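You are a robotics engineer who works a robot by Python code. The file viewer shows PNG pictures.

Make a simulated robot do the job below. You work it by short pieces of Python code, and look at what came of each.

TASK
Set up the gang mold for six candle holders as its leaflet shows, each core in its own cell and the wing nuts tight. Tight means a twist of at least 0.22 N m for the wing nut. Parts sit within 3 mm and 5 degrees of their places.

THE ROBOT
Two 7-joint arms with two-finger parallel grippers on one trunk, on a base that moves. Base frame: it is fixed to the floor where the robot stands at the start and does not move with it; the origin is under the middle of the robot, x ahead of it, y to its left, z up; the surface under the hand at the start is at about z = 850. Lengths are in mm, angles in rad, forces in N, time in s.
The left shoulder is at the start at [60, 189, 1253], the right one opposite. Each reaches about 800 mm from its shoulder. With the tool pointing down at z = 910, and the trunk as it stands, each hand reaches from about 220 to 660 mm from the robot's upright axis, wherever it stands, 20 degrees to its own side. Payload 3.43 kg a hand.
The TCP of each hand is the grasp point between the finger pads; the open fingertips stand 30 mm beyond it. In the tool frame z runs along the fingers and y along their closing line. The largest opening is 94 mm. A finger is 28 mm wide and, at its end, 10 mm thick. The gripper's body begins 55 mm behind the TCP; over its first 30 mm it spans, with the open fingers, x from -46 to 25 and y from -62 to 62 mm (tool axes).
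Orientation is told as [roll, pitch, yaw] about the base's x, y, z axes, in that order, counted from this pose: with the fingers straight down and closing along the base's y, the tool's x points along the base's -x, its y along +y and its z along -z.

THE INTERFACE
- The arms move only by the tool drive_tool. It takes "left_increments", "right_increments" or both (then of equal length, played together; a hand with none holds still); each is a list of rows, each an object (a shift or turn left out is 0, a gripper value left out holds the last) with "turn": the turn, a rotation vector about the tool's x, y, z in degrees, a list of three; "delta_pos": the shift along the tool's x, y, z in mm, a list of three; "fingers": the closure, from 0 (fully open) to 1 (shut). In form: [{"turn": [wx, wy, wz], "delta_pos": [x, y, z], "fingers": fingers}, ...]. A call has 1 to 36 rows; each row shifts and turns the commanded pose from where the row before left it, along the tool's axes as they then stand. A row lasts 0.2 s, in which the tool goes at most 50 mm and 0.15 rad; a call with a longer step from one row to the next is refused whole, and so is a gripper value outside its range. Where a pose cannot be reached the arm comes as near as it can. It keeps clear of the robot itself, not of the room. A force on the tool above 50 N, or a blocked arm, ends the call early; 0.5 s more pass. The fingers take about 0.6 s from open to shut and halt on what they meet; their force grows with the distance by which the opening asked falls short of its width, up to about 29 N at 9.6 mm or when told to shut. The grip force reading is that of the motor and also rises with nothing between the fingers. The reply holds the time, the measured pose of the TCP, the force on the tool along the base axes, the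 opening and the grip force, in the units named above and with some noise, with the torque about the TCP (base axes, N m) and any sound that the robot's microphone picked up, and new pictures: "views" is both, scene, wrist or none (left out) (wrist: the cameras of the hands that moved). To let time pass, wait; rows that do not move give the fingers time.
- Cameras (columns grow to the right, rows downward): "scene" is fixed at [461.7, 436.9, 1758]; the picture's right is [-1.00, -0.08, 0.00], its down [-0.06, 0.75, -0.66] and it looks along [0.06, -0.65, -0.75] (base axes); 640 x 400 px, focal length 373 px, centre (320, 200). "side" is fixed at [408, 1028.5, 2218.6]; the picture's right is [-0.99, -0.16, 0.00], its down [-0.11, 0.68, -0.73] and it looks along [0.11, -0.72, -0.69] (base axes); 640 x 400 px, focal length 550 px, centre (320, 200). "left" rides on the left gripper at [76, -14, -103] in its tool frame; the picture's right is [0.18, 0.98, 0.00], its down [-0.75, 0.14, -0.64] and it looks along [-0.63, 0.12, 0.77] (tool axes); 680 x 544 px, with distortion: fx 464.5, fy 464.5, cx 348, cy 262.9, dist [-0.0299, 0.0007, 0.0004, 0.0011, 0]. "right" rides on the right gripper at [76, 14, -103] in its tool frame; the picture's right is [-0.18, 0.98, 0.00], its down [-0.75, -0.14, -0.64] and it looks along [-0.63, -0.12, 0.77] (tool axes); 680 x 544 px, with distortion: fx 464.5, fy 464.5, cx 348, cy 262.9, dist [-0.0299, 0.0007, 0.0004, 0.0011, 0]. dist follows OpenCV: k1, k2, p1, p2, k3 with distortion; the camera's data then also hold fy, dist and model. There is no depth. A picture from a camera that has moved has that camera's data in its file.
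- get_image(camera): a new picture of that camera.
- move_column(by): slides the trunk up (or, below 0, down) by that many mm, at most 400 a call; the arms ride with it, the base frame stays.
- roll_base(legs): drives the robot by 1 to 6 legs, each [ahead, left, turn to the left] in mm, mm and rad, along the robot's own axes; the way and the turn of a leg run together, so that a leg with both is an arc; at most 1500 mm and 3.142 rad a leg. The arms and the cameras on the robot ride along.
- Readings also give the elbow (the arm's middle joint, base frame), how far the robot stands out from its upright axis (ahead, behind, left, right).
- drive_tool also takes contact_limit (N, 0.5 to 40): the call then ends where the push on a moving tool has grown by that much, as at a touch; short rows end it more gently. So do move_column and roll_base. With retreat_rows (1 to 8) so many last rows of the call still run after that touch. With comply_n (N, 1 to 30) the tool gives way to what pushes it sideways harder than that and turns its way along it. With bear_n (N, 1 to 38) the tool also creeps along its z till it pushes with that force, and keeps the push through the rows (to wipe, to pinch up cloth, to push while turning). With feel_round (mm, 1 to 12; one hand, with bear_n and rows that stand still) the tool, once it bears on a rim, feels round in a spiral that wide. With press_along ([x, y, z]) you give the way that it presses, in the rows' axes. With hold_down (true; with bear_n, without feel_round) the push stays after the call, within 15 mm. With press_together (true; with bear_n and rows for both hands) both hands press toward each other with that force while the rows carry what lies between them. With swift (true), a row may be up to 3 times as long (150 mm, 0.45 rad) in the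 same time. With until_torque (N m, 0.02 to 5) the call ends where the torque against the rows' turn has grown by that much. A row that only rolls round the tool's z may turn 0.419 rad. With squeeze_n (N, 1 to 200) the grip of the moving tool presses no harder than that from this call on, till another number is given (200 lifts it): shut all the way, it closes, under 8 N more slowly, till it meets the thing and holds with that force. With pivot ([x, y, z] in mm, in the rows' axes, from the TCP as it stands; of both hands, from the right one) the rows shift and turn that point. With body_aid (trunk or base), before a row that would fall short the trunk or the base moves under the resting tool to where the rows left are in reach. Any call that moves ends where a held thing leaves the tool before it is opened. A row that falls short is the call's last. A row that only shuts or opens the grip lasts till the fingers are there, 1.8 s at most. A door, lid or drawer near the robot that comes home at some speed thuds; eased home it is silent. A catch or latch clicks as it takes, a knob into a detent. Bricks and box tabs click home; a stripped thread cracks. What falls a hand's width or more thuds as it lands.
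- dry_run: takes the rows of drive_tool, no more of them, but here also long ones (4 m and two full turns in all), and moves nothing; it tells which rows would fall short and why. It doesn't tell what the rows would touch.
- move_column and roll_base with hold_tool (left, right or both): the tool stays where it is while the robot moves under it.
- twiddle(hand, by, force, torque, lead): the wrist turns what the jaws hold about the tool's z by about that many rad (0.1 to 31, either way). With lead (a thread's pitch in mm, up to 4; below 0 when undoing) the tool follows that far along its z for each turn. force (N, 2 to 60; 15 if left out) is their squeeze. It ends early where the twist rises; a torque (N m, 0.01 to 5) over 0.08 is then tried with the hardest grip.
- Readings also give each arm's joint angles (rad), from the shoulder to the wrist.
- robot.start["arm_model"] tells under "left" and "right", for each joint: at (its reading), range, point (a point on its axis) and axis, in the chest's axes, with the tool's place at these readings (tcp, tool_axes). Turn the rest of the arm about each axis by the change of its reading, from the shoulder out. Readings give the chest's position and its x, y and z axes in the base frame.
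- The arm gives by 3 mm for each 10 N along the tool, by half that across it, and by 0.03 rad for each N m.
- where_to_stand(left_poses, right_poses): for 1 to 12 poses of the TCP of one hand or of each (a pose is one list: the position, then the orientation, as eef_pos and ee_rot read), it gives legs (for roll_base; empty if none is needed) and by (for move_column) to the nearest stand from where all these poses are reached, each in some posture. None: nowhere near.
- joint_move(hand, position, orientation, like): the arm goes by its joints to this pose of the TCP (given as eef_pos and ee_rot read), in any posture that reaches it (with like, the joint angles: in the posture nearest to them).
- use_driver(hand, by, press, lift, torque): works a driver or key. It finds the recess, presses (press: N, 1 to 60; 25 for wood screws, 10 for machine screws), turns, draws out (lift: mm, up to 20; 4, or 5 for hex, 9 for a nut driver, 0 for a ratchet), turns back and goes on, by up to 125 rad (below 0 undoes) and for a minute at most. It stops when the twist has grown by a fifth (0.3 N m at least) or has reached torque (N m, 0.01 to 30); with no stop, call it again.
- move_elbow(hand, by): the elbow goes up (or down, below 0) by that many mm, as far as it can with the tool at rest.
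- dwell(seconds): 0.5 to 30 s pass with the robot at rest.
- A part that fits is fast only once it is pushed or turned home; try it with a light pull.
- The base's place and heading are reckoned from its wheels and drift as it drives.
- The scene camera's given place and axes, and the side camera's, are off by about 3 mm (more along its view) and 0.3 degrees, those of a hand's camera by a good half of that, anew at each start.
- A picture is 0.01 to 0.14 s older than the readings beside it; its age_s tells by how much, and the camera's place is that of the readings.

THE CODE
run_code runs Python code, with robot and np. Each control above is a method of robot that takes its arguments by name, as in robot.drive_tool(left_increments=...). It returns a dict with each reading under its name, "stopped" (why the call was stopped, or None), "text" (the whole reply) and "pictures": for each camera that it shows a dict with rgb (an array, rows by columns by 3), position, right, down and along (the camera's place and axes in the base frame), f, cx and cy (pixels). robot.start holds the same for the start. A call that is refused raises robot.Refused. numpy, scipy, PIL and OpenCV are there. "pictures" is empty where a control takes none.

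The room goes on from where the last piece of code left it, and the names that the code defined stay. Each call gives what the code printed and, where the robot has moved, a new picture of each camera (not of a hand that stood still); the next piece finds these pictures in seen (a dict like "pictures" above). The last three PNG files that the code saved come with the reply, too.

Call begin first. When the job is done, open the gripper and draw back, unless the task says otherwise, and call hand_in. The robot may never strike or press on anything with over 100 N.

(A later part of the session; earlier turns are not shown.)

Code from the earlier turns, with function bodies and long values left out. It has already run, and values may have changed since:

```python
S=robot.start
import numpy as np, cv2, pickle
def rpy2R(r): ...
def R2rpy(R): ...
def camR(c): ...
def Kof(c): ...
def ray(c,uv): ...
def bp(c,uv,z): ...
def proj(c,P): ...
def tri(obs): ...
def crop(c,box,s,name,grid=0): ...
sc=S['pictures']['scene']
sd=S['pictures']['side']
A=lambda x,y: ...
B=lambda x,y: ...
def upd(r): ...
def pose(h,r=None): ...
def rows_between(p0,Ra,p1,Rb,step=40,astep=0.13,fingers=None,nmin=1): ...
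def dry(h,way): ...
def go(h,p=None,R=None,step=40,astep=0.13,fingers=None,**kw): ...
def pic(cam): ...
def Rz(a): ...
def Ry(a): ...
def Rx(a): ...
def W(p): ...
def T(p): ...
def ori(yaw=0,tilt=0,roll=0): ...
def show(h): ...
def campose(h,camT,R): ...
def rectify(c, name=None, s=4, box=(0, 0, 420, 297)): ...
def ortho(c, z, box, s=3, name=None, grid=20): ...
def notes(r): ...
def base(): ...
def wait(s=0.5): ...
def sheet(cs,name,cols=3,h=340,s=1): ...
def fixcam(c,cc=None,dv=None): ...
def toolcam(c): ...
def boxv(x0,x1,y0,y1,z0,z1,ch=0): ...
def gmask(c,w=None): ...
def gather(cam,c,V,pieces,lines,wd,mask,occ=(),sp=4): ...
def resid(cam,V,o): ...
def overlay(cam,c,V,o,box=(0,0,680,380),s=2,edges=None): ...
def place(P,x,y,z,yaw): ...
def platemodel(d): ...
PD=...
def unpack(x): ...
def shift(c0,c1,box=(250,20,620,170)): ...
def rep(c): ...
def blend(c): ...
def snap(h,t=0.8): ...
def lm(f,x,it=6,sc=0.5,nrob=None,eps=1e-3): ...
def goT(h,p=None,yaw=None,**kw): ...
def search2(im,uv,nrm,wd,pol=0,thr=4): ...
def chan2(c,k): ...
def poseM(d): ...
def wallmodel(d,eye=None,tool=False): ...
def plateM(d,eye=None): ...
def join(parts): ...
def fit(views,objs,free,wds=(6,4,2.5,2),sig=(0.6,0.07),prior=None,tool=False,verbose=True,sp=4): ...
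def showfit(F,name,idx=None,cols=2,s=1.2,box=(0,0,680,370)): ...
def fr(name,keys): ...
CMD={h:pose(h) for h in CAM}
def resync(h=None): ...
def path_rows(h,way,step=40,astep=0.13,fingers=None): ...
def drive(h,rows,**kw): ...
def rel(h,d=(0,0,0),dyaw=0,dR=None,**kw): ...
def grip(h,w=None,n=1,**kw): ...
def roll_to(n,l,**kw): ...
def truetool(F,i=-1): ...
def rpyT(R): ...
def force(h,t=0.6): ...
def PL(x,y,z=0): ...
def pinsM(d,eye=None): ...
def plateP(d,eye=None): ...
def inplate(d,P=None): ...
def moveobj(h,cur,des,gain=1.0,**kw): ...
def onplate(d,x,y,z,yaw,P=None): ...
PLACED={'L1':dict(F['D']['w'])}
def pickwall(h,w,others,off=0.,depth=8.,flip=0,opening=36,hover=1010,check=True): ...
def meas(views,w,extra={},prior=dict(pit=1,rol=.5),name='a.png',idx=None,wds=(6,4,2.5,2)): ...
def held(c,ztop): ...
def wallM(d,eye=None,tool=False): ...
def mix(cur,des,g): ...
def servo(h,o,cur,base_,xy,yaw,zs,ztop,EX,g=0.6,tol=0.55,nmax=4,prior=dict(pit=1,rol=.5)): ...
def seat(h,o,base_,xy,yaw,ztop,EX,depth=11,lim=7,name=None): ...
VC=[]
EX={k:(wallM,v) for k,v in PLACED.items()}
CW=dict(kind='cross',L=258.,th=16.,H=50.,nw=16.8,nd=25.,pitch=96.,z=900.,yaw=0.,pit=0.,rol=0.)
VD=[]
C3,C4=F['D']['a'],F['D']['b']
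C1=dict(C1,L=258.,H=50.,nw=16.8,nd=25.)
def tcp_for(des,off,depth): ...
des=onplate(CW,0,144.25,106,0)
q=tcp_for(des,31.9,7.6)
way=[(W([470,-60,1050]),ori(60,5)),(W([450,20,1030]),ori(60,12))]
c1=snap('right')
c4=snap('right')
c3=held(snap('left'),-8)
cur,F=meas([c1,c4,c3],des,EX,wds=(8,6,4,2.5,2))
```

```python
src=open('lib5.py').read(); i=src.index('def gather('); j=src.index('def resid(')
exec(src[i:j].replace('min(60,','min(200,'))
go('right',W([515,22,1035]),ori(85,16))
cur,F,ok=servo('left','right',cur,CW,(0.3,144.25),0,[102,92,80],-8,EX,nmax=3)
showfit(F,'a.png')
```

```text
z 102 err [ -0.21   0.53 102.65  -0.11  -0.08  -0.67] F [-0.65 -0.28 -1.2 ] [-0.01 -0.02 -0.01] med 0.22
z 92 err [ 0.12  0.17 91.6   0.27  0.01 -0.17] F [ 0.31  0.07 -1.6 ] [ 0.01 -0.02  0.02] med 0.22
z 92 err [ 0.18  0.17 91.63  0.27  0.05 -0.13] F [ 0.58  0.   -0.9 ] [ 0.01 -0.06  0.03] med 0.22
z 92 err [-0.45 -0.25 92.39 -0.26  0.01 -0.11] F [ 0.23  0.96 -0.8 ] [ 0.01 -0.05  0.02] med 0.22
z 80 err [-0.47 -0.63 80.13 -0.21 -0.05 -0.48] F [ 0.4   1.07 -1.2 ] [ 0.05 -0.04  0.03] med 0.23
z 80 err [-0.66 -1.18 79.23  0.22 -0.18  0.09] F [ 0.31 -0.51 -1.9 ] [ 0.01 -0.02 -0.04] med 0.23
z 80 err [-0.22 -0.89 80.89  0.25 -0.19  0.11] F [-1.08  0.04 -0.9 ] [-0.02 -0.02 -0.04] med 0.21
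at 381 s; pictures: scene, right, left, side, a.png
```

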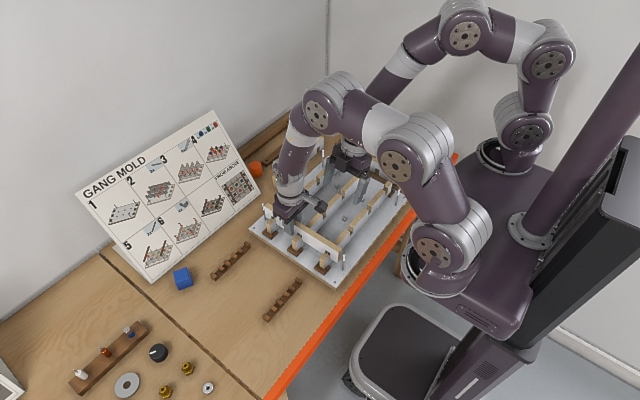

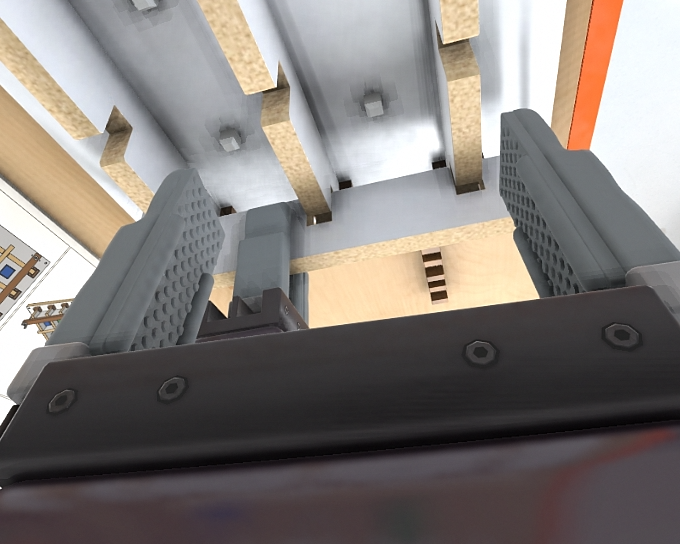

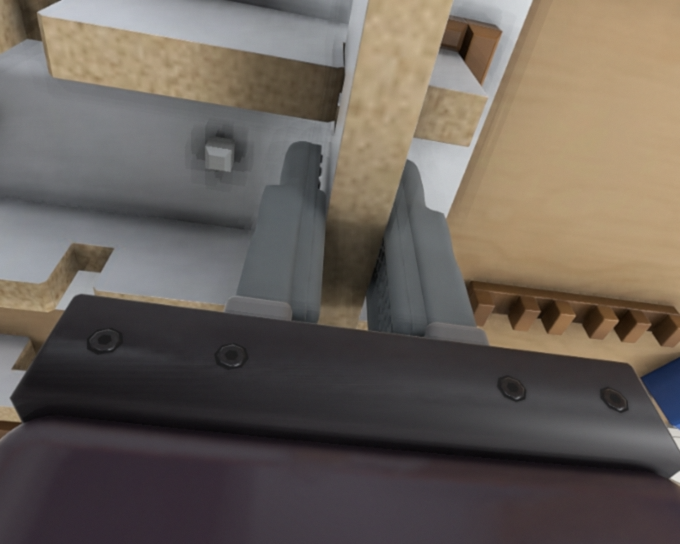

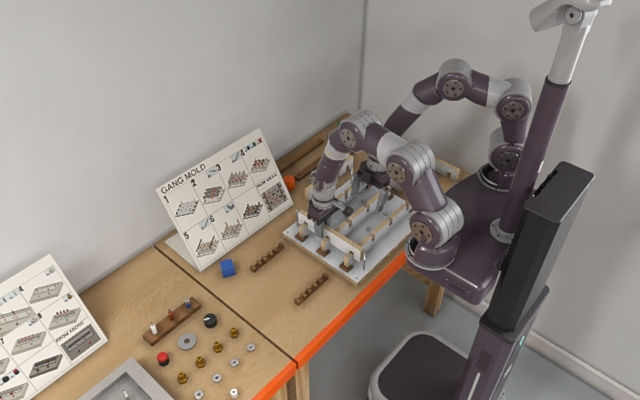

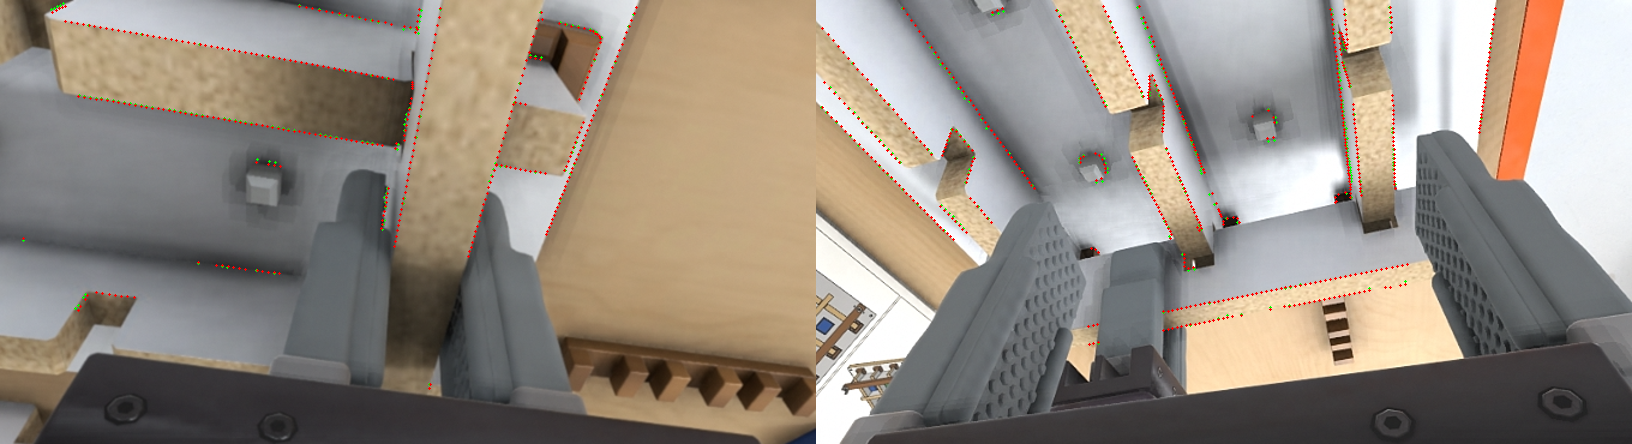

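```python
rel('left',(0.1,0.6,-3),-0.12,step=1.5)
cur=dict(cur,x=cur['x']+.1,y=cur['y']+.6,z=cur['z']-3,yaw=cur['yaw']-.12)
for dz in (4,4,8,8):
    r=rel('left',(0,0,-dz),step=1,contact_limit=7); print(T(pose('left')[0]),force('left'))
    if r['stopped']: break
c3=held(snap('left',0),-8); c4=snap('right',0)
cur,F=meas([c3,c4],dict(cur,z=T(c3['tcp'])[2]+7.6),EX,prior=dict(pit=1,rol=.5,x=1))
```

```text
[595.31 152.15 934.3 ] (array([ 0.31,  0.07, -1.6 ]), array([-0.01, -0.06, -0.02]))
[595.63 153.74 932.7 ] (array([ 0.24, -2.31,  2.5 ]), array([ 0.01, -0.22, -0.01]))
[595.06 154.1  920.7 ] (array([-0.91, -4.65, -0.1 ]), array([-0.03, -0.01,  0.02]))
[595.39 153.36 914.2 ] (array([-0.44, -2.73,  0.6 ]), array([-0.03, -0.01,  0.01]))
N 947 med 0.22 w.x=563.18(0.63) w.y=153.48(0.13) w.z=921.69(0.25) w.yaw=-1.12(0.12) w.pit=-0.22(0.19) w.rol=0.69(0.12)
inplate [  0.92 144.21  53.67  -0.01  -0.22   0.69]
at 391 s; pictures: scene, left, side, a.png
```

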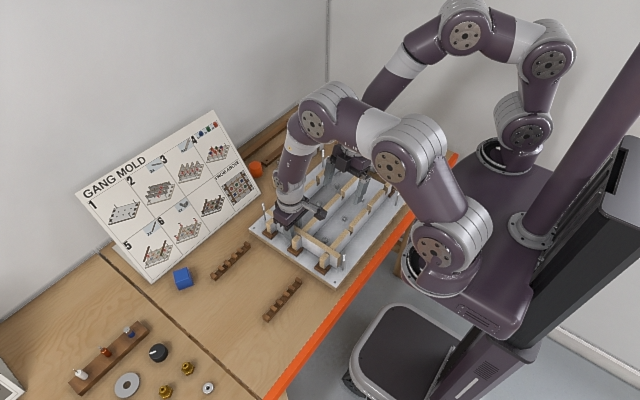

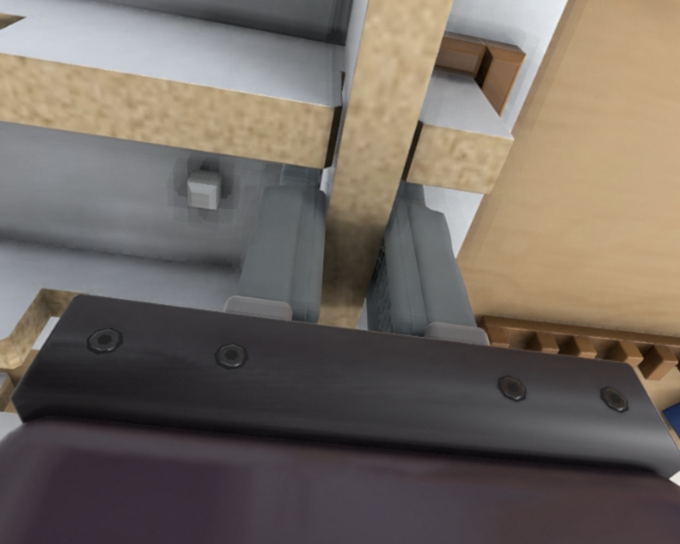

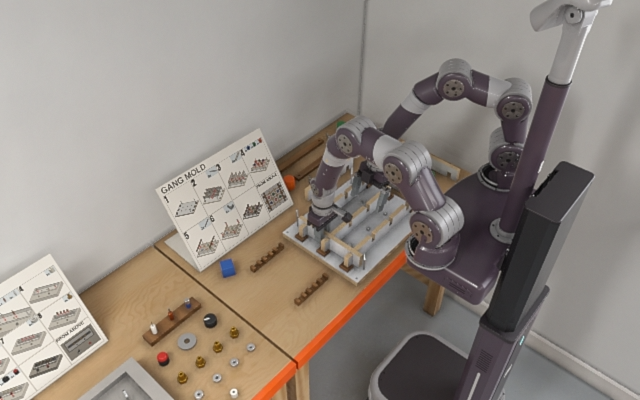

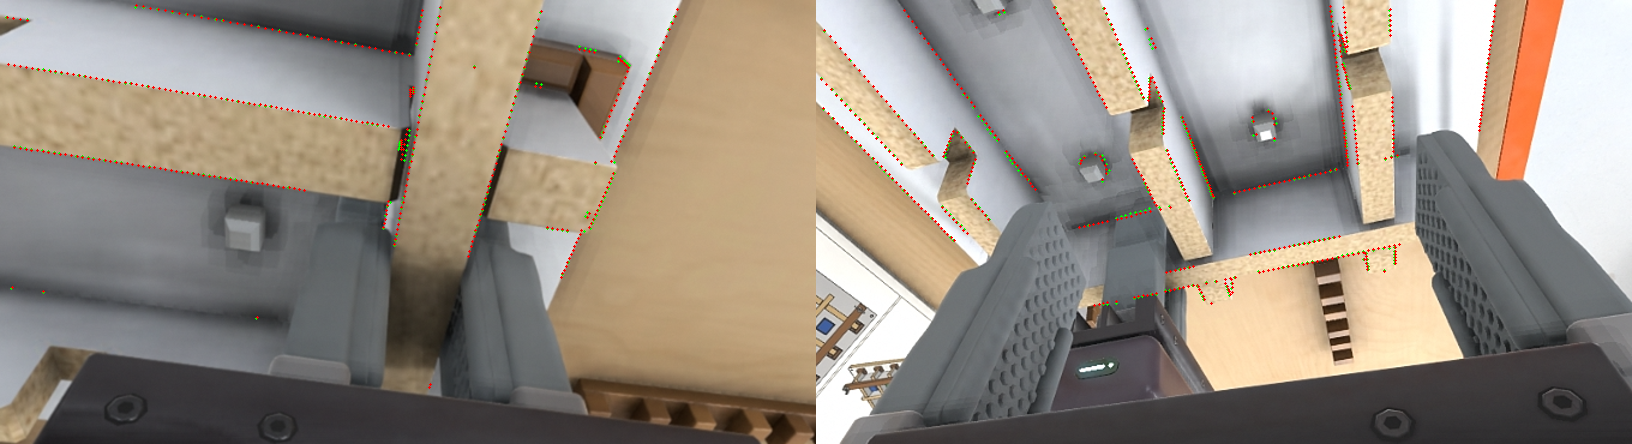

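```python
r=rel('left',(0,-0.4,-9),step=1,contact_limit=9); print(T(pose('left')[0]),force('left'))
c3=held(snap('left',0),-8); c4=snap('right',0)
cur,F=meas([c3,c4],onplate(CW,0.3,144.25,50.3,0),EX,prior=dict(pit=1,rol=.5,x=.3),name=None)
assert inplate(cur)[2]<51
grip('left',28); print(force('left'))
rel('left',(0,0,20),step=5,contact_limit=6); rel('left',(0,0,100),step=25)
PLACED['C1']=dict(cur,z=918.,pit=0.,rol=0.,bot=0)
for k in PLACED: PLACED[k]['bot']=0
EX={k:(wallM,v) for k,v in PLACED.items()}
grip('left',94)
go('right',W([520,-150,1040]),ori(20))
p,R,F=pickwall('right',dict(C3,L=258.),{'P':(plateP,PD)},off=35,depth=6,opening=36)
```

```text
>> stopped in row 9 (left hand): the force on the tool changed by as much as was asked; the commanded pose now lies on the row's line, as far along as the tool got
STOP: stopped in row 9 (left hand): the force on the tool changed by as much as was asked; the commanded pose now lies on the row's line, as far along as the tool got
[594.57 152.98 910.6 ] (array([-0.38, -1.29, -2.5 ]), array([-0.01, -0.14,  0.01]))
N 941 med 0.22 w.x=562.56(0.30) w.y=153.55(0.14) w.z=918.16(0.25) w.yaw=-1.11(0.12) w.pit=0.03(0.20) w.rol=0.72(0.13)
inplate [  0.3  144.27  50.14  -0.01   0.03   0.72]
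(array([-0.37,  1.18,  0.  ]), array([0.02, 0.03, 0.04]))
N 209 med 0.19 
[[ 0.98  0.94 -2.34 -0.06 -0.02  0.01]]
hover [ 573.61 -243.28  938.94] [-0.02 -0.25 -4.83]
N 154 med 0.59 
[[ 0.11  0.32 -1.74 -0.02  0.02 -0.05]]
at [ 575.17 -240.84  894.5 ] [-0.01 -0.13 -4.92]
(array([ 0.07, -0.31,  0.  ]), array([0.03, 0.09, 0.02]))
right T [ 575.63 -242.27  895.4 ] rpyT [ 0.06 -0.17 -4.87] F [ 0.07 -0.31  0.  ] tq [0.03 0.09 0.02] w 20.2 g 28.8 q [ 0.12  0.74  0.74  1.38  0.    0.28 -0.05]
(array([-0.36,  0.01, -0.9 ]), array([ 0.  , -0.06,  0.02]))
right T [ 572.54 -242.4   945.9 ] rpyT [ 0.06 -0.17 -4.87] F [-0.36  0.01 -0.9 ] tq [ 0.   -0.06  0.02] w 20.2 g 29.5 q [ 0.13  0.59  0.72  1.48  0.    0.35 -0.05]
at 412 s; pictures: scene, right, left, side
```

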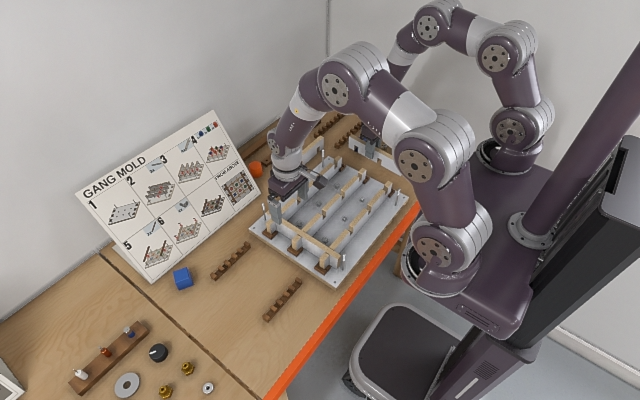

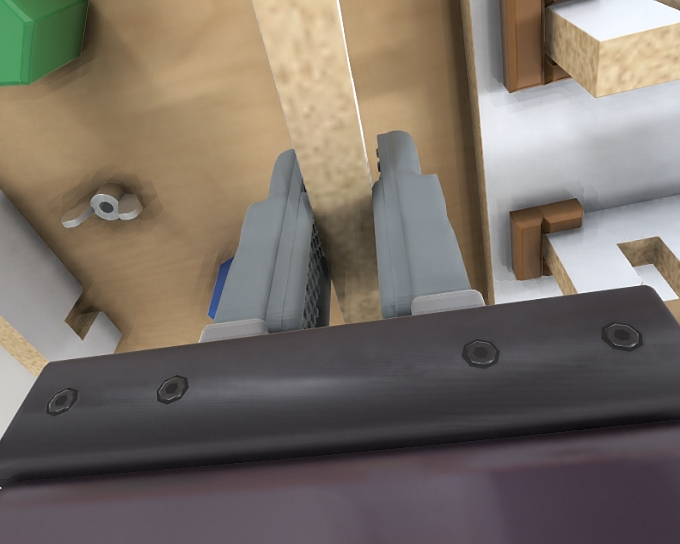

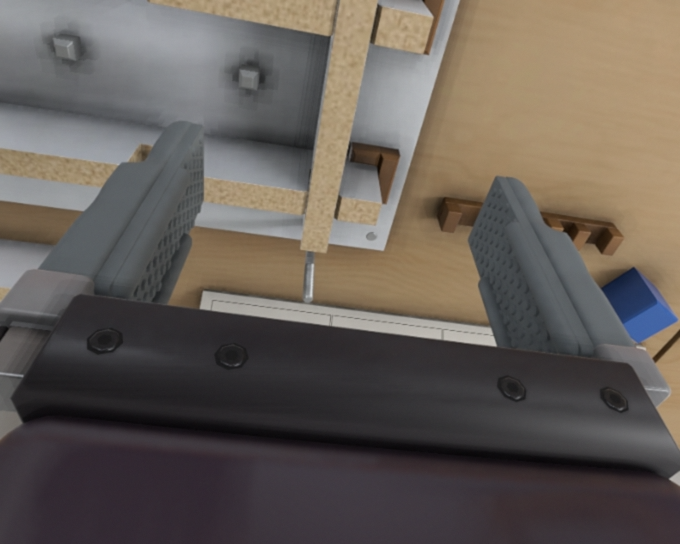

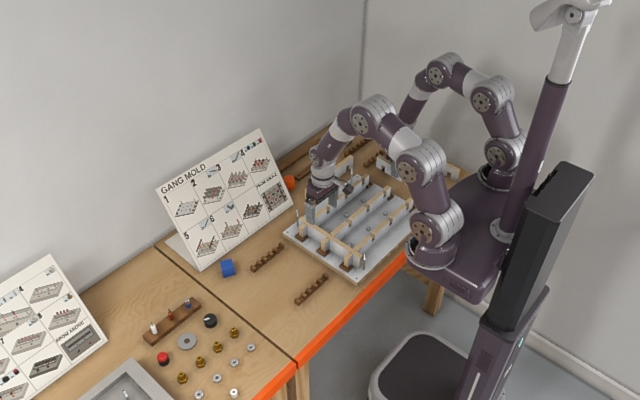

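```python
def crossin(h,o,y,off,depth,side):
    des=onplate(CW,0.3,y,106,0); q=tcp_for(des,off,depth)
    p=T(CMD[h][0]); go(h,W([p[0],p[1],1030]),None,step=20)
    goT(h,(q[0],q[1],1030),des['yaw'],step=20)
    goT(h,q,des['yaw'],step=15,contact_limit=5)
    s=side; l=q[1]
    way=[(W([480,l+s*200,1050]),ori(-s*50,5)),(W([450,l+s*133,1035]),ori(-s*60,14))]
    t=dry(o,way); assert 'every row' in t,t
    drive(o,path_rows(o,way)); c1=snap(o)
    go(o,W([515,l+s*131,1035]),ori(-s*85,16)); c4=snap(o); c3=held(snap(h),-depth)
    return meas([c1,c4,c3],des,EX,wds=(8,6,4,2.5,2))
goT('left',(520,190,1050),-30)
cur,F=crossin('right','left',-47.8,36.4,4.5,1)
```

```text
N 1440 med 0.33 w.x=557.07(0.24) w.y=-38.23(0.17) w.z=974.34(0.22) w.yaw=-1.03(0.15) w.pit=-0.15(0.17) w.rol=-1.83(0.25)
inplate [ -1.49 -47.58 106.31   0.08  -0.15  -1.83]
at 426 s; pictures: scene, right, left, side, a.png
```

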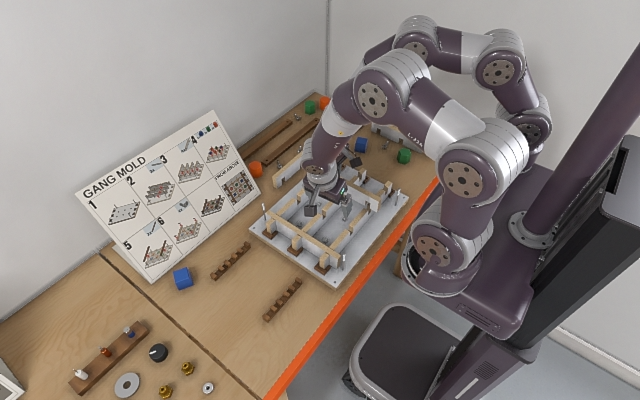

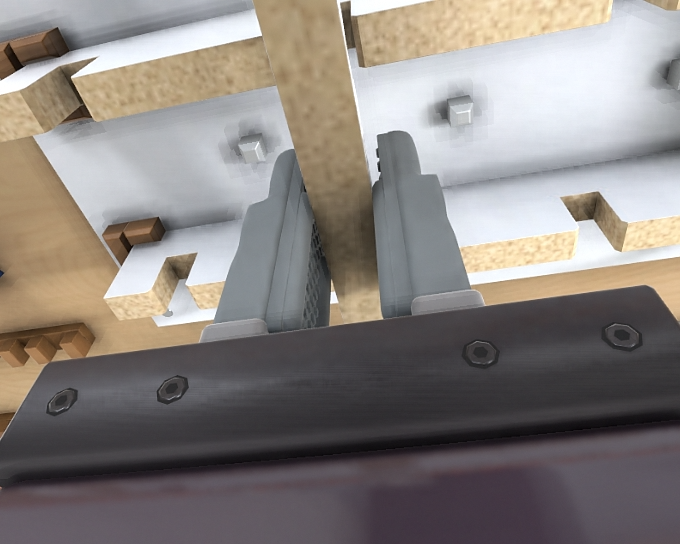

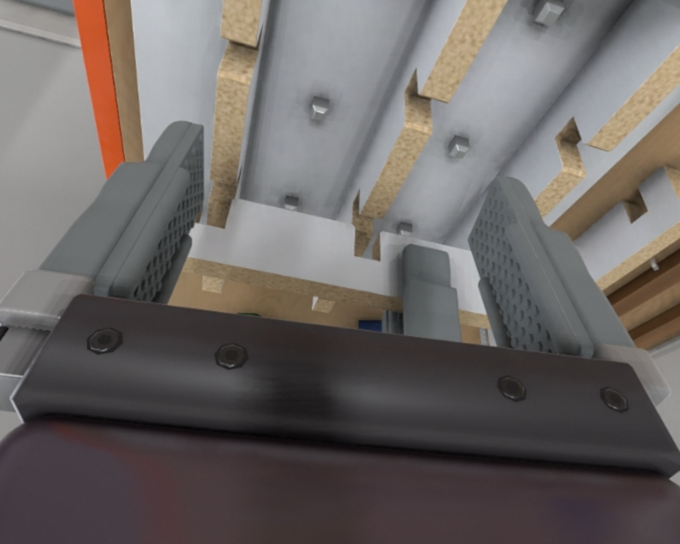

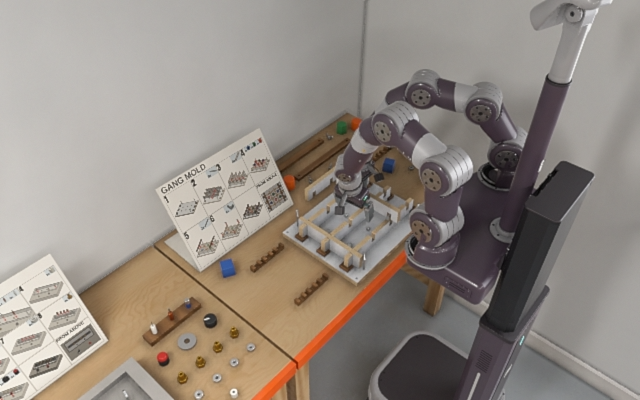

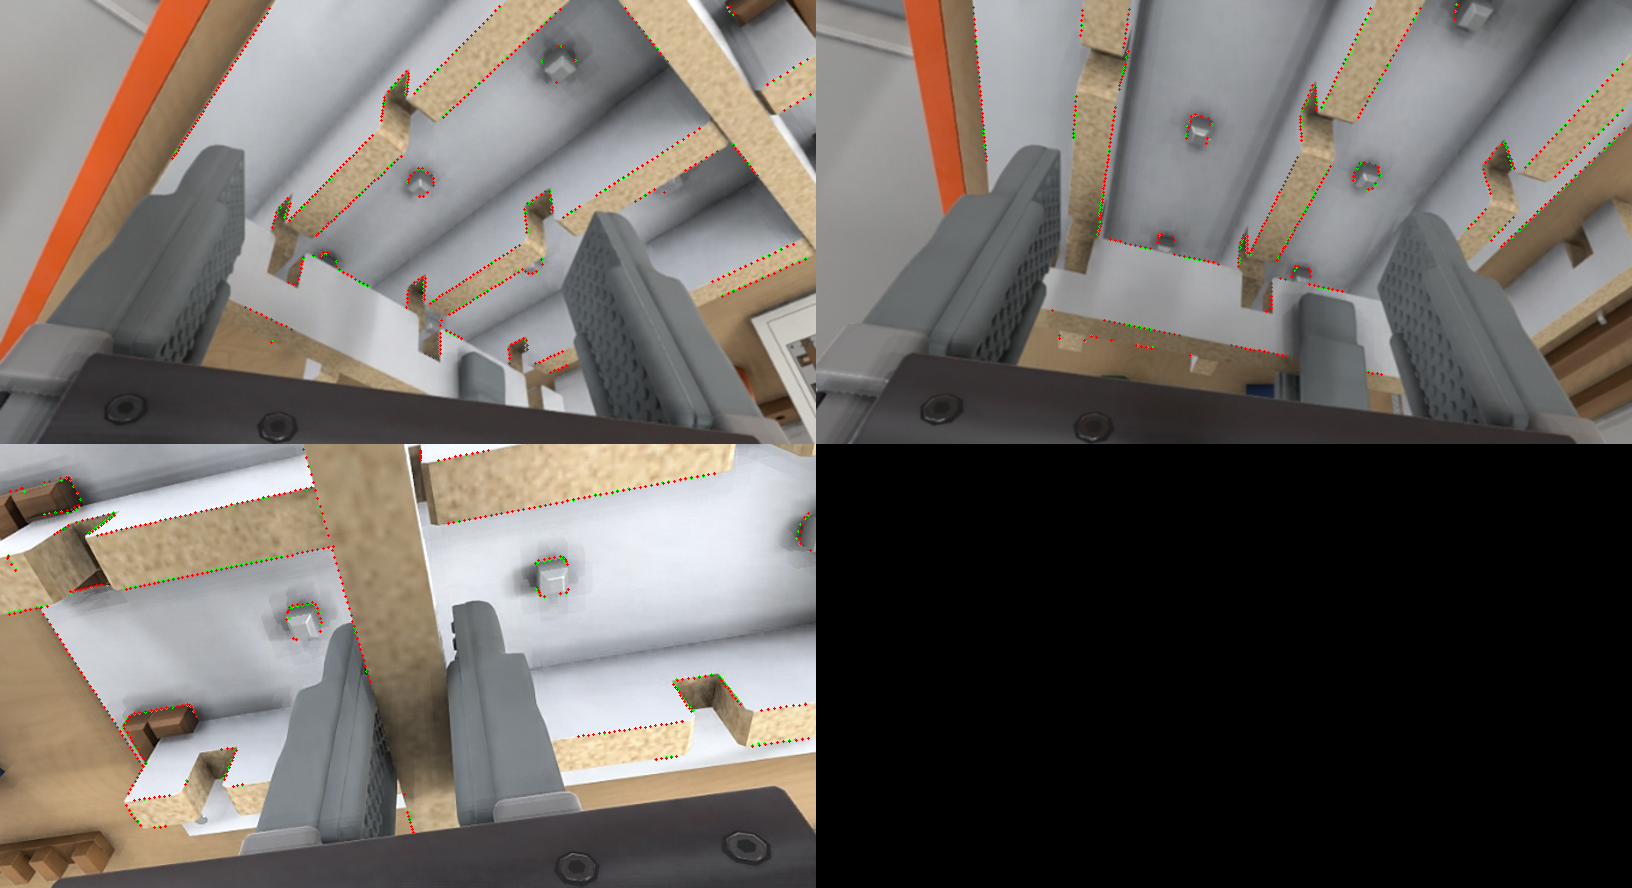

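```python
def refresh(views,cur,keys=('L1','L2','L3')):
    global EX
    F=fit(views,dict({'P':(plateP,PD),'w':(wallM,cur)},**EX),fr('w','x y z yaw pit rol')+[(o,k) for o in keys for k in ('x','y','yaw')],prior=dict(pit=1,rol=1,x=.5,y=.5,yaw=.15),wds=(3,2),verbose=False)
    for k in keys: PLACED[k]=F['D'][k]; print(k,inplate(PLACED[k]))
    print('w',inplate(F['D']['w']),F['med'])
    EX={k:(wallM,v) for k,v in PLACED.items()}
    return F['D']['w']
cur=refresh(F['views'],cur)
cur,F,ok=servo('right','left',cur,CW,(0.3,-47.9),0,[102,96],-4.5,EX,nmax=3,g=0.7)
showfit(F,'a.png')
```

```text
L1 [ 96.23   0.54  49.98 -90.05   0.     0.  ]
L2 [  0.02   0.24  49.98 -89.99   0.     0.  ]
L3 [-96.22   0.53  49.98 -90.     0.     0.  ]
w [ -1.48 -47.14 106.35   0.02  -0.07  -2.65] 0.23141578222642872
z 102 err [  0.18   0.87 101.24  -0.11  -0.03  -0.83] F [ 0.51  0.31 -0.5 ] [ 0.02 -0.05 -0.01] med 0.25
z 102 err [  0.25   1.21 101.99  -0.12   0.26  -0.46] F [ 0.59 -0.58 -0.9 ] [-0.01 -0.04 -0.01] med 0.21
z 102 err [  0.58   0.24 101.65   0.39   0.19   0.04] F [ 0.01  0.36 -1.  ] [ 0.   -0.06  0.  ] med 0.23
z 96 err [-0.49 -0.59 95.95 -0.07  0.15  0.1 ] F [ 0.05  0.5  -1.4 ] [-0.04 -0.03  0.01] med 0.25
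z 96 err [-0.42 -0.72 95.46 -0.24 -0.51  0.05] F [ 0.32  0.43 -2.  ] [-0.01  0.   -0.06] med 0.30
z 96 err [-0.2  -0.53 96.84  0.23  0.2   0.16] F [ 0.61 -0.8  -0.9 ] [ 0.01 -0.01  0.  ] med 0.26
at 435 s; pictures: scene, right, side, a.png
```

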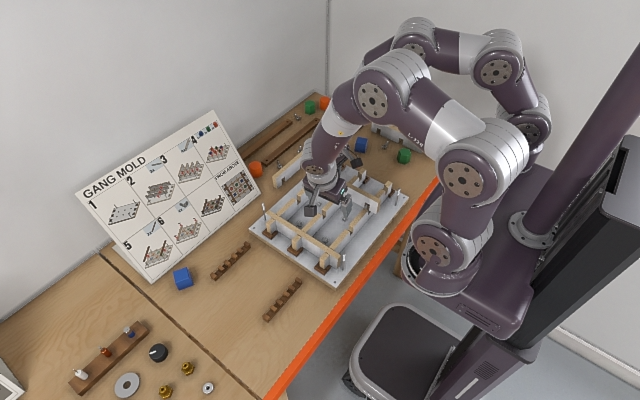

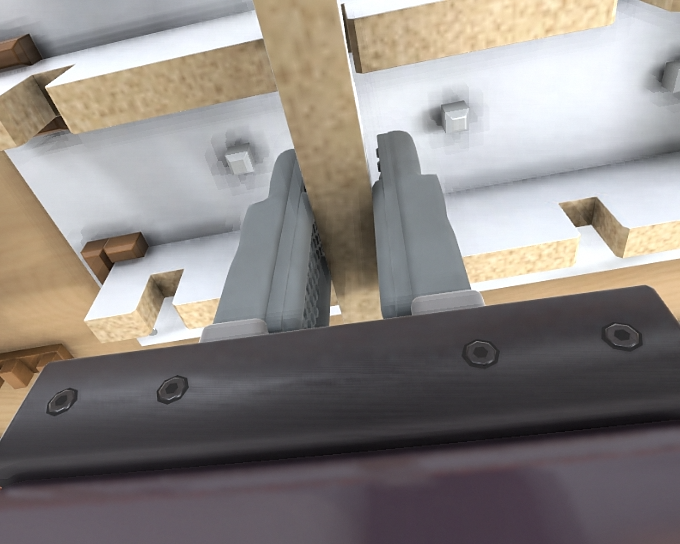

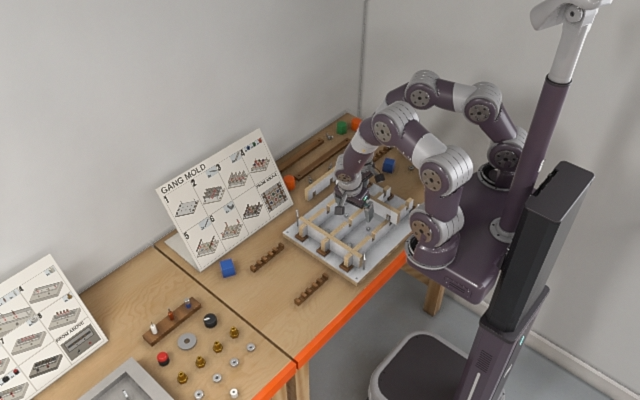

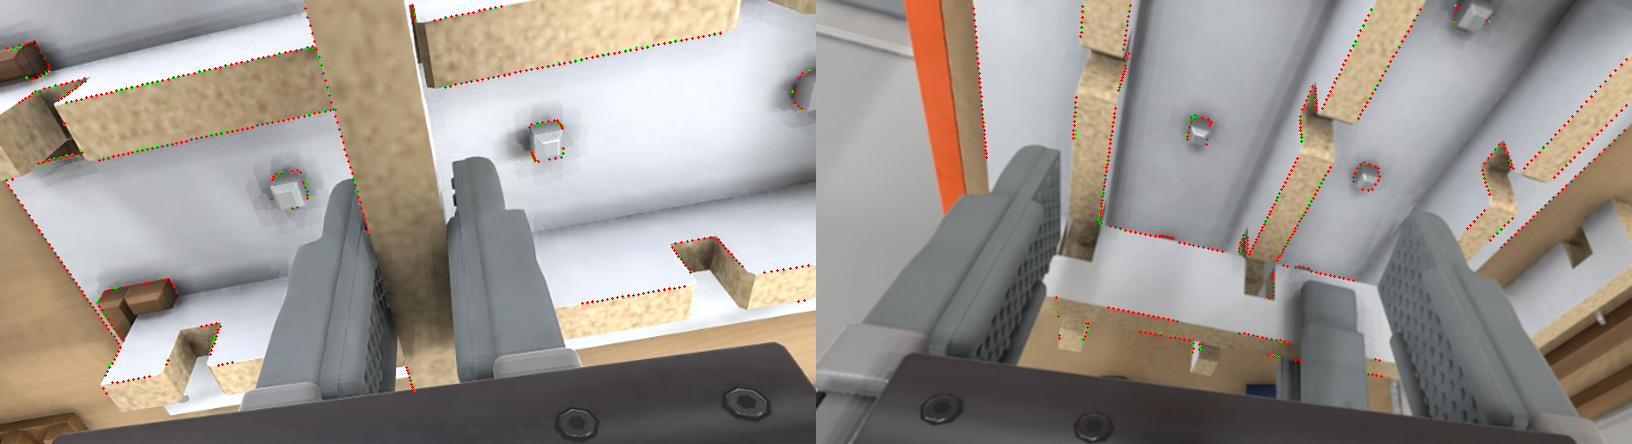

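```python
def lower(h,total,step=4,lim=8,k=0.08):
    done=0; lat=np.zeros(2)
    while done<total:
        z0=CMD[h][0][2]
        r=rel(h,(lat[0],lat[1],-step),step=1,contact_limit=lim); f,tq=force(h); print(T(pose(h)[0]),f,tq)
        done+=step
        if r['stopped']: return False
        lat=np.where(np.abs(f[:2])>2.0,np.clip(k*f[:2],-.6,.6),0)
    return True
rel('right',(0,0.3,-16),step=2,contact_limit=5)
lower('right',40)
c3=held(snap('right',0),-4.5); c4=snap('left',0)
cur,F=meas([c3,c4],onplate(CW,0.,-47.8,T(c3['tcp'])[2]+4.5-868,0),EX,prior=dict(pit=1,rol=.5,x=.3))
```

```text
[596.3  -37.75 941.8 ] [-0.59  0.58 -1.8 ] [ 0.02 -0.03  0.03]
[594.97 -37.51 939.  ] [ 0.54 -1.66  0.6 ] [-0.01 -0.09 -0.03]
  >> stopped in row 4 (right hand): the force on the tool changed by as much as was asked; the commanded pose now lies on the row's line, as far along as the tool got
STOP: stopped in row 4 (right hand): the force on the tool changed by as much as was asked; the commanded pose now lies on the row's line, as far along as the tool got
[596.22 -38.39 936.6 ] [-0.15 -2.44 -3.1 ] [-0.06  0.01 -0.12]
N 969 med 0.22 w.x=558.56(0.30) w.y=-37.56(0.13) w.z=940.44(0.24) w.yaw=-1.05(0.12) w.pit=0.19(0.20) w.rol=0.05(0.24)
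inplate [ -0.02 -46.88  72.41   0.05   0.19   0.05]
at 442 s; pictures: scene, right, side, a.png
```

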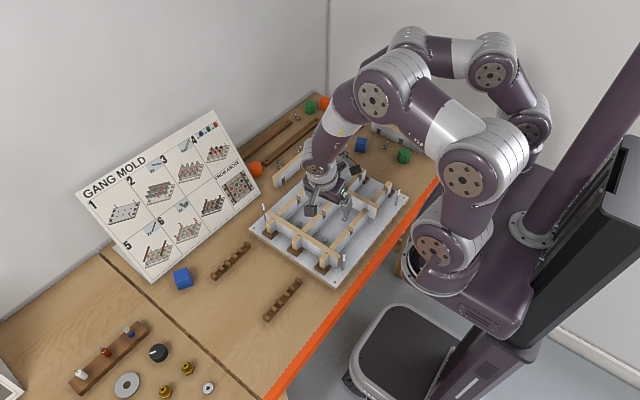

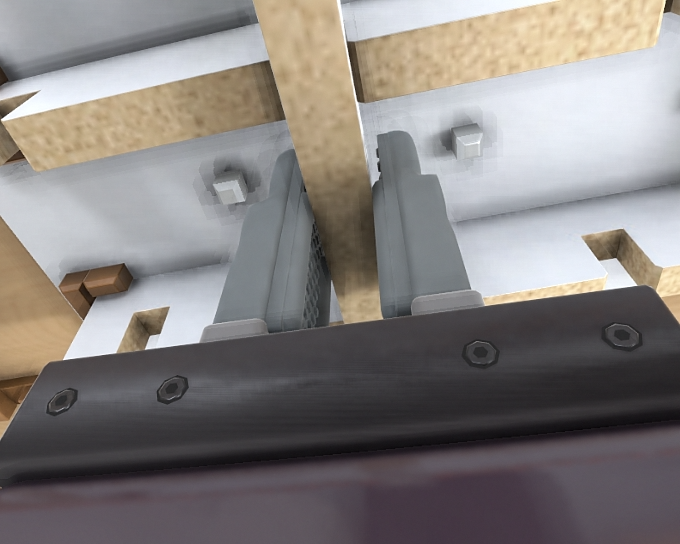

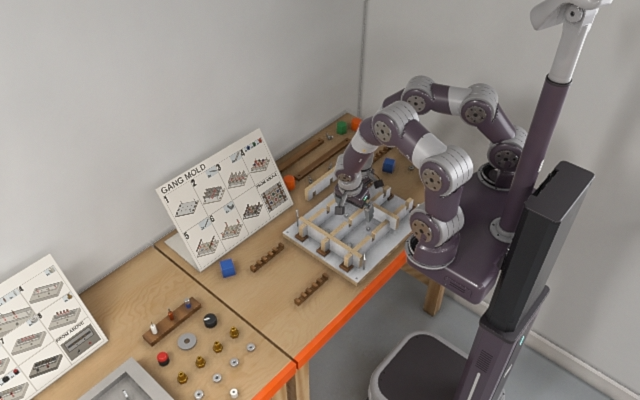

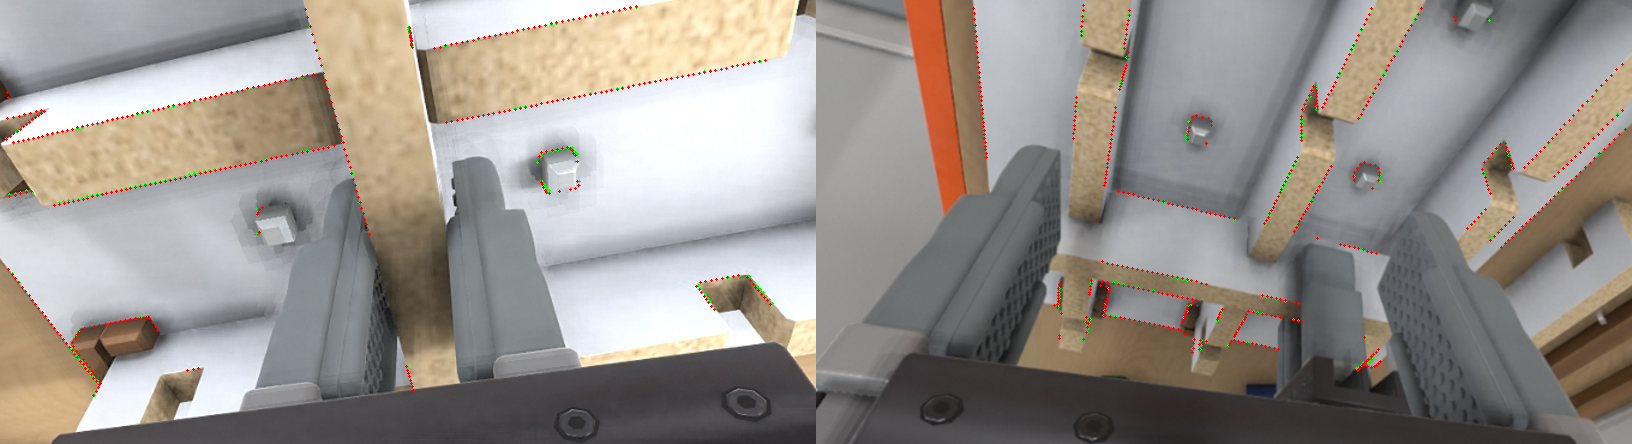

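```python
rel('right',(0,-0.5,0)); print(force('right'))
lower('right',32,lim=10)
c3=held(snap('right',0),-4.5); c4=snap('left',0)
cur,F=meas([c3,c4],onplate(CW,0.,-47.8,T(c3['tcp'])[2]+4.5-868,0),EX,prior=dict(pit=1,rol=.5,x=.3),name=None)
```

```text
(array([-0.89, -0.08, -1.9 ]), array([-0.01, -0.03, -0.03]))
[595.87 -38.01 932.9 ] [ 0.19 -0.7  -0.6 ] [-0.03 -0.07 -0.07]
[595.78 -38.07 929.5 ] [-2.82 -1.14 -0.8 ] [-0.05  0.02 -0.1 ]
[594.56 -38.93 927.2 ] [-1.36 -3.53  0.5 ] [-0.05  0.   -0.1 ]
[595.87 -38.01 921.  ] [ 0.12 -1.92 -1.1 ] [-0.07 -0.06 -0.1 ]
[594.26 -38.06 917.3 ] [ 0.1 -1.7 -1.5] [-0.02 -0.07 -0.1 ]
[595.13 -37.18 915.8 ] [-1.96 -3.31  1.8 ] [-0.12 -0.28 -0.13]
  >> stopped in row 5 (right hand): the force on the tool changed by as much as was asked; the commanded pose now lies on the row's line, as far along as the tool got
STOP: stopped in row 5 (right hand): the force on the tool changed by as much as was asked; the commanded pose now lies on the row's line, as far along as the tool got
[595.18 -37.26 915.8 ] [-0.73 -1.5  -0.4 ] [-0.01 -0.06 -0.08]
N 894 med 0.21 w.x=558.56(0.30) w.y=-39.27(0.12) w.z=916.87(0.28) w.yaw=0.15(0.18) w.pit=-1.13(0.27) w.rol=0.05(0.26)
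inplate [  0.02 -48.59  48.85   1.26  -1.13   0.05]
at 456 s; pictures: scene, right, side
```

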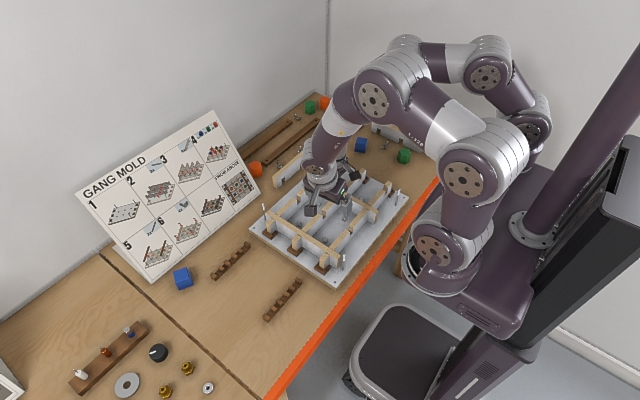

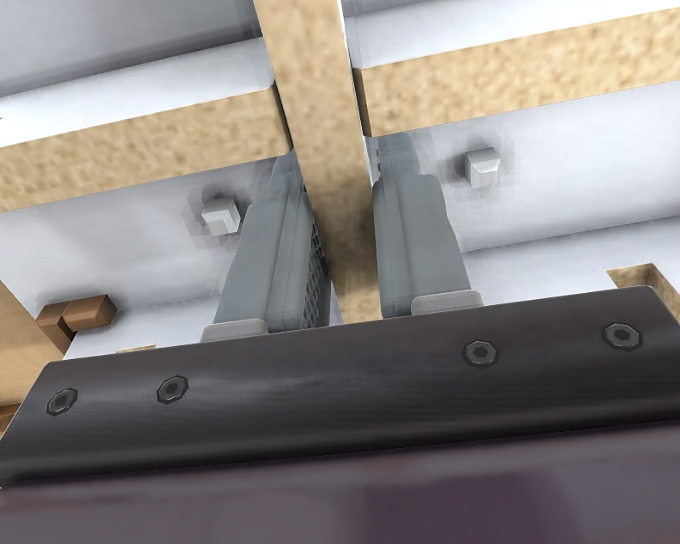

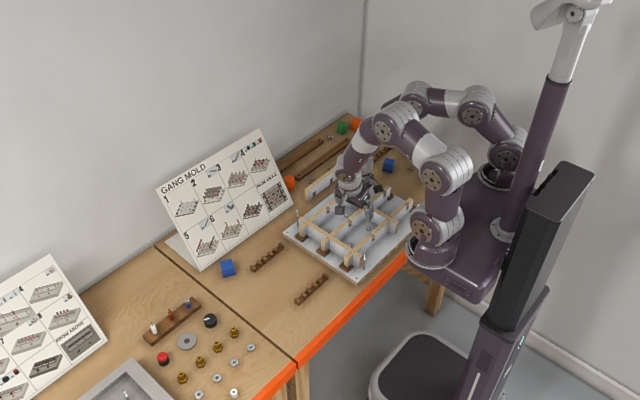

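```python
grip('right',30); print(force('right'))
rel('right',(0,0,20),step=5,contact_limit=6); go('right',W([595,-60,1030]),ori(0),step=25); grip('right',94)
c1=snap('right'); go('right',W([470,-140,1050]),ori(30)); c2=snap('right'); c4=snap('left',0)
cur,F=meas([c1,c2,c4],onplate(dict(CW,bot=0),0.,-47.7,50,0),EX,prior=dict(pit=1,rol=.5),wds=(4,2.5,2))
```

```text
(array([-0.33,  0.73,  0.3 ]), array([-0.03,  0.01,  0.02]))
N 1401 med 0.24 w.x=558.81(0.14) w.y=-37.85(0.11) w.z=918.11(0.16) w.yaw=-1.15(0.07) w.pit=-0.14(0.11) w.rol=0.34(0.41)
inplate [  0.25 -47.17  50.09  -0.04  -0.14   0.34]
at 463 s; pictures: scene, right, side, a.png
```

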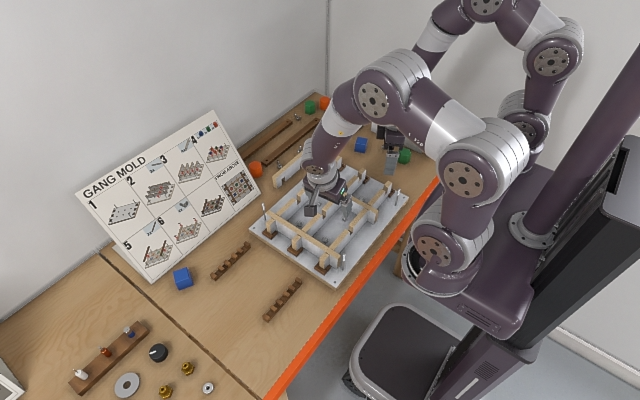

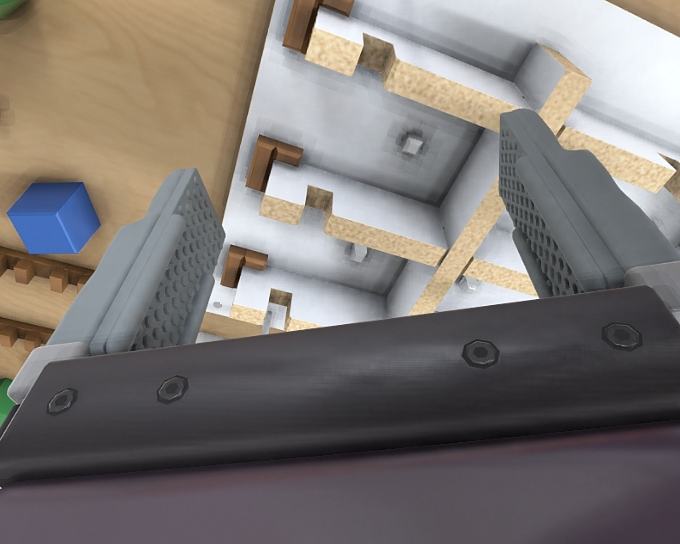

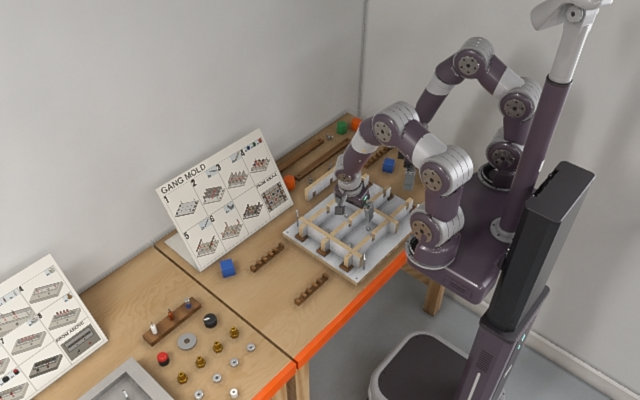

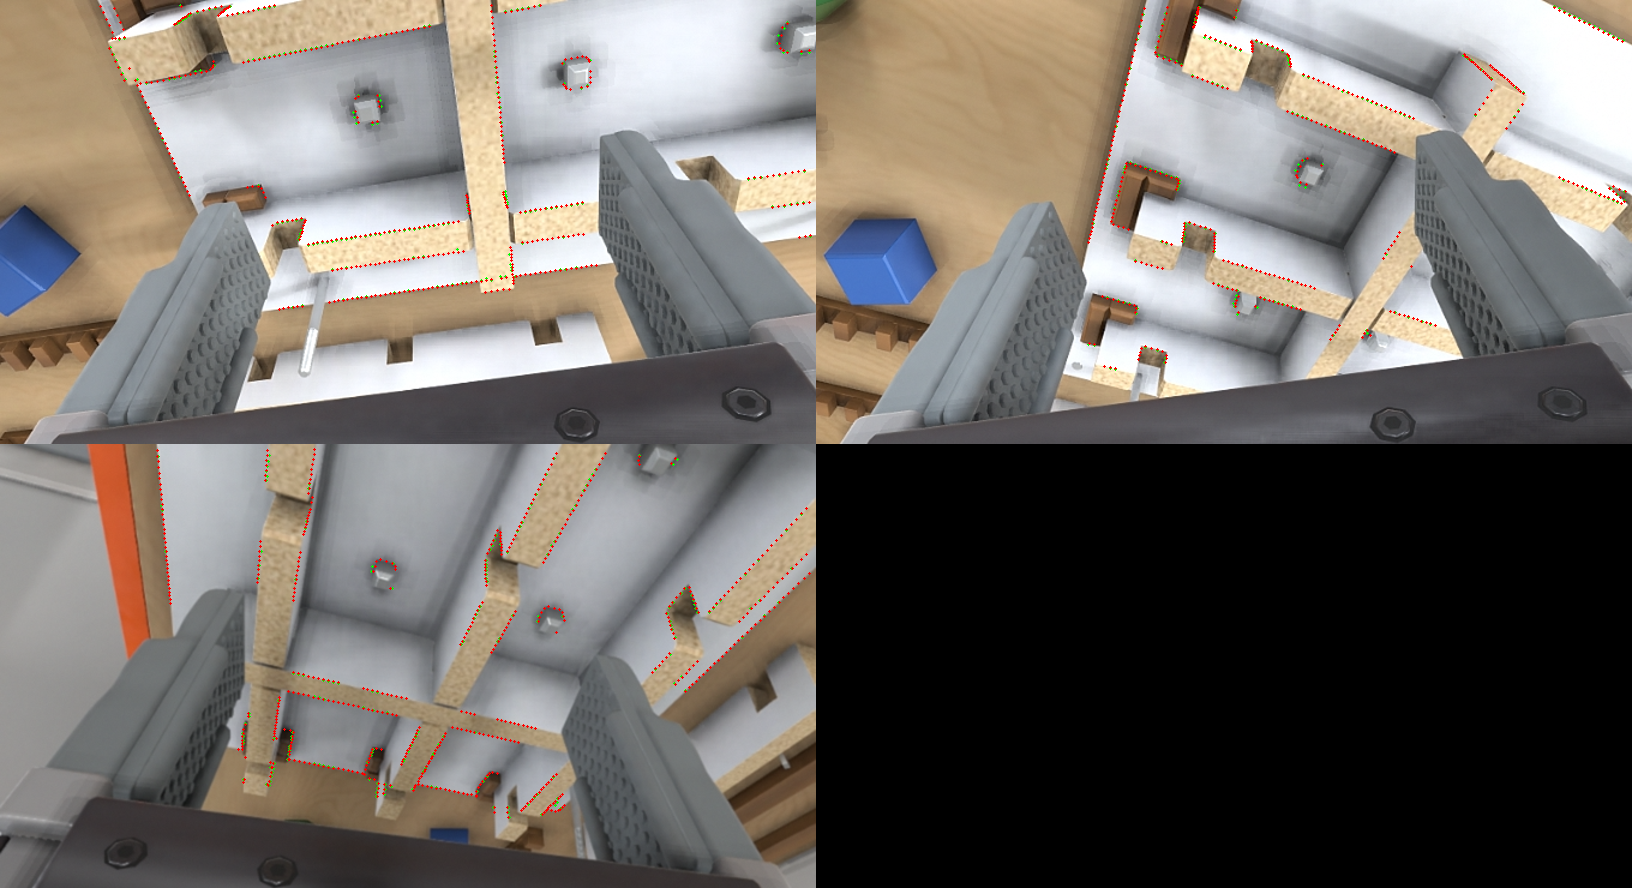

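```python
PLACED['C3']=dict(cur,z=918.,pit=0.,rol=0.,bot=0); EX={k:(wallM,v) for k,v in PLACED.items()}
for uv in [(455,296),(500,323),(590,375),(630,396)]: print(T(bp(sd,uv,0)))
for uv in [(420,259),(465,287)]: print(T(bp(sc,uv,0)))
print(T(bp(sc,(326.5,92),850)),T(bp(sc,(315,92),850)))
crop(S['pictures']['side'],(400,230,640,400),4,'a.png',20)
```

```text
[ 378.78 -609.96    0.  ]
[ 134.7  -609.99    0.  ]
[-292.88 -619.55    0.  ]
[-459.76 -633.13    0.  ]
[ 373.67 -599.85    0.  ]
[ 108.88 -583.51    0.  ]
[ 976.69 -540.63  850.  ] [1016.78 -511.28  850.  ]
at 463 s; pictures: a.png
```

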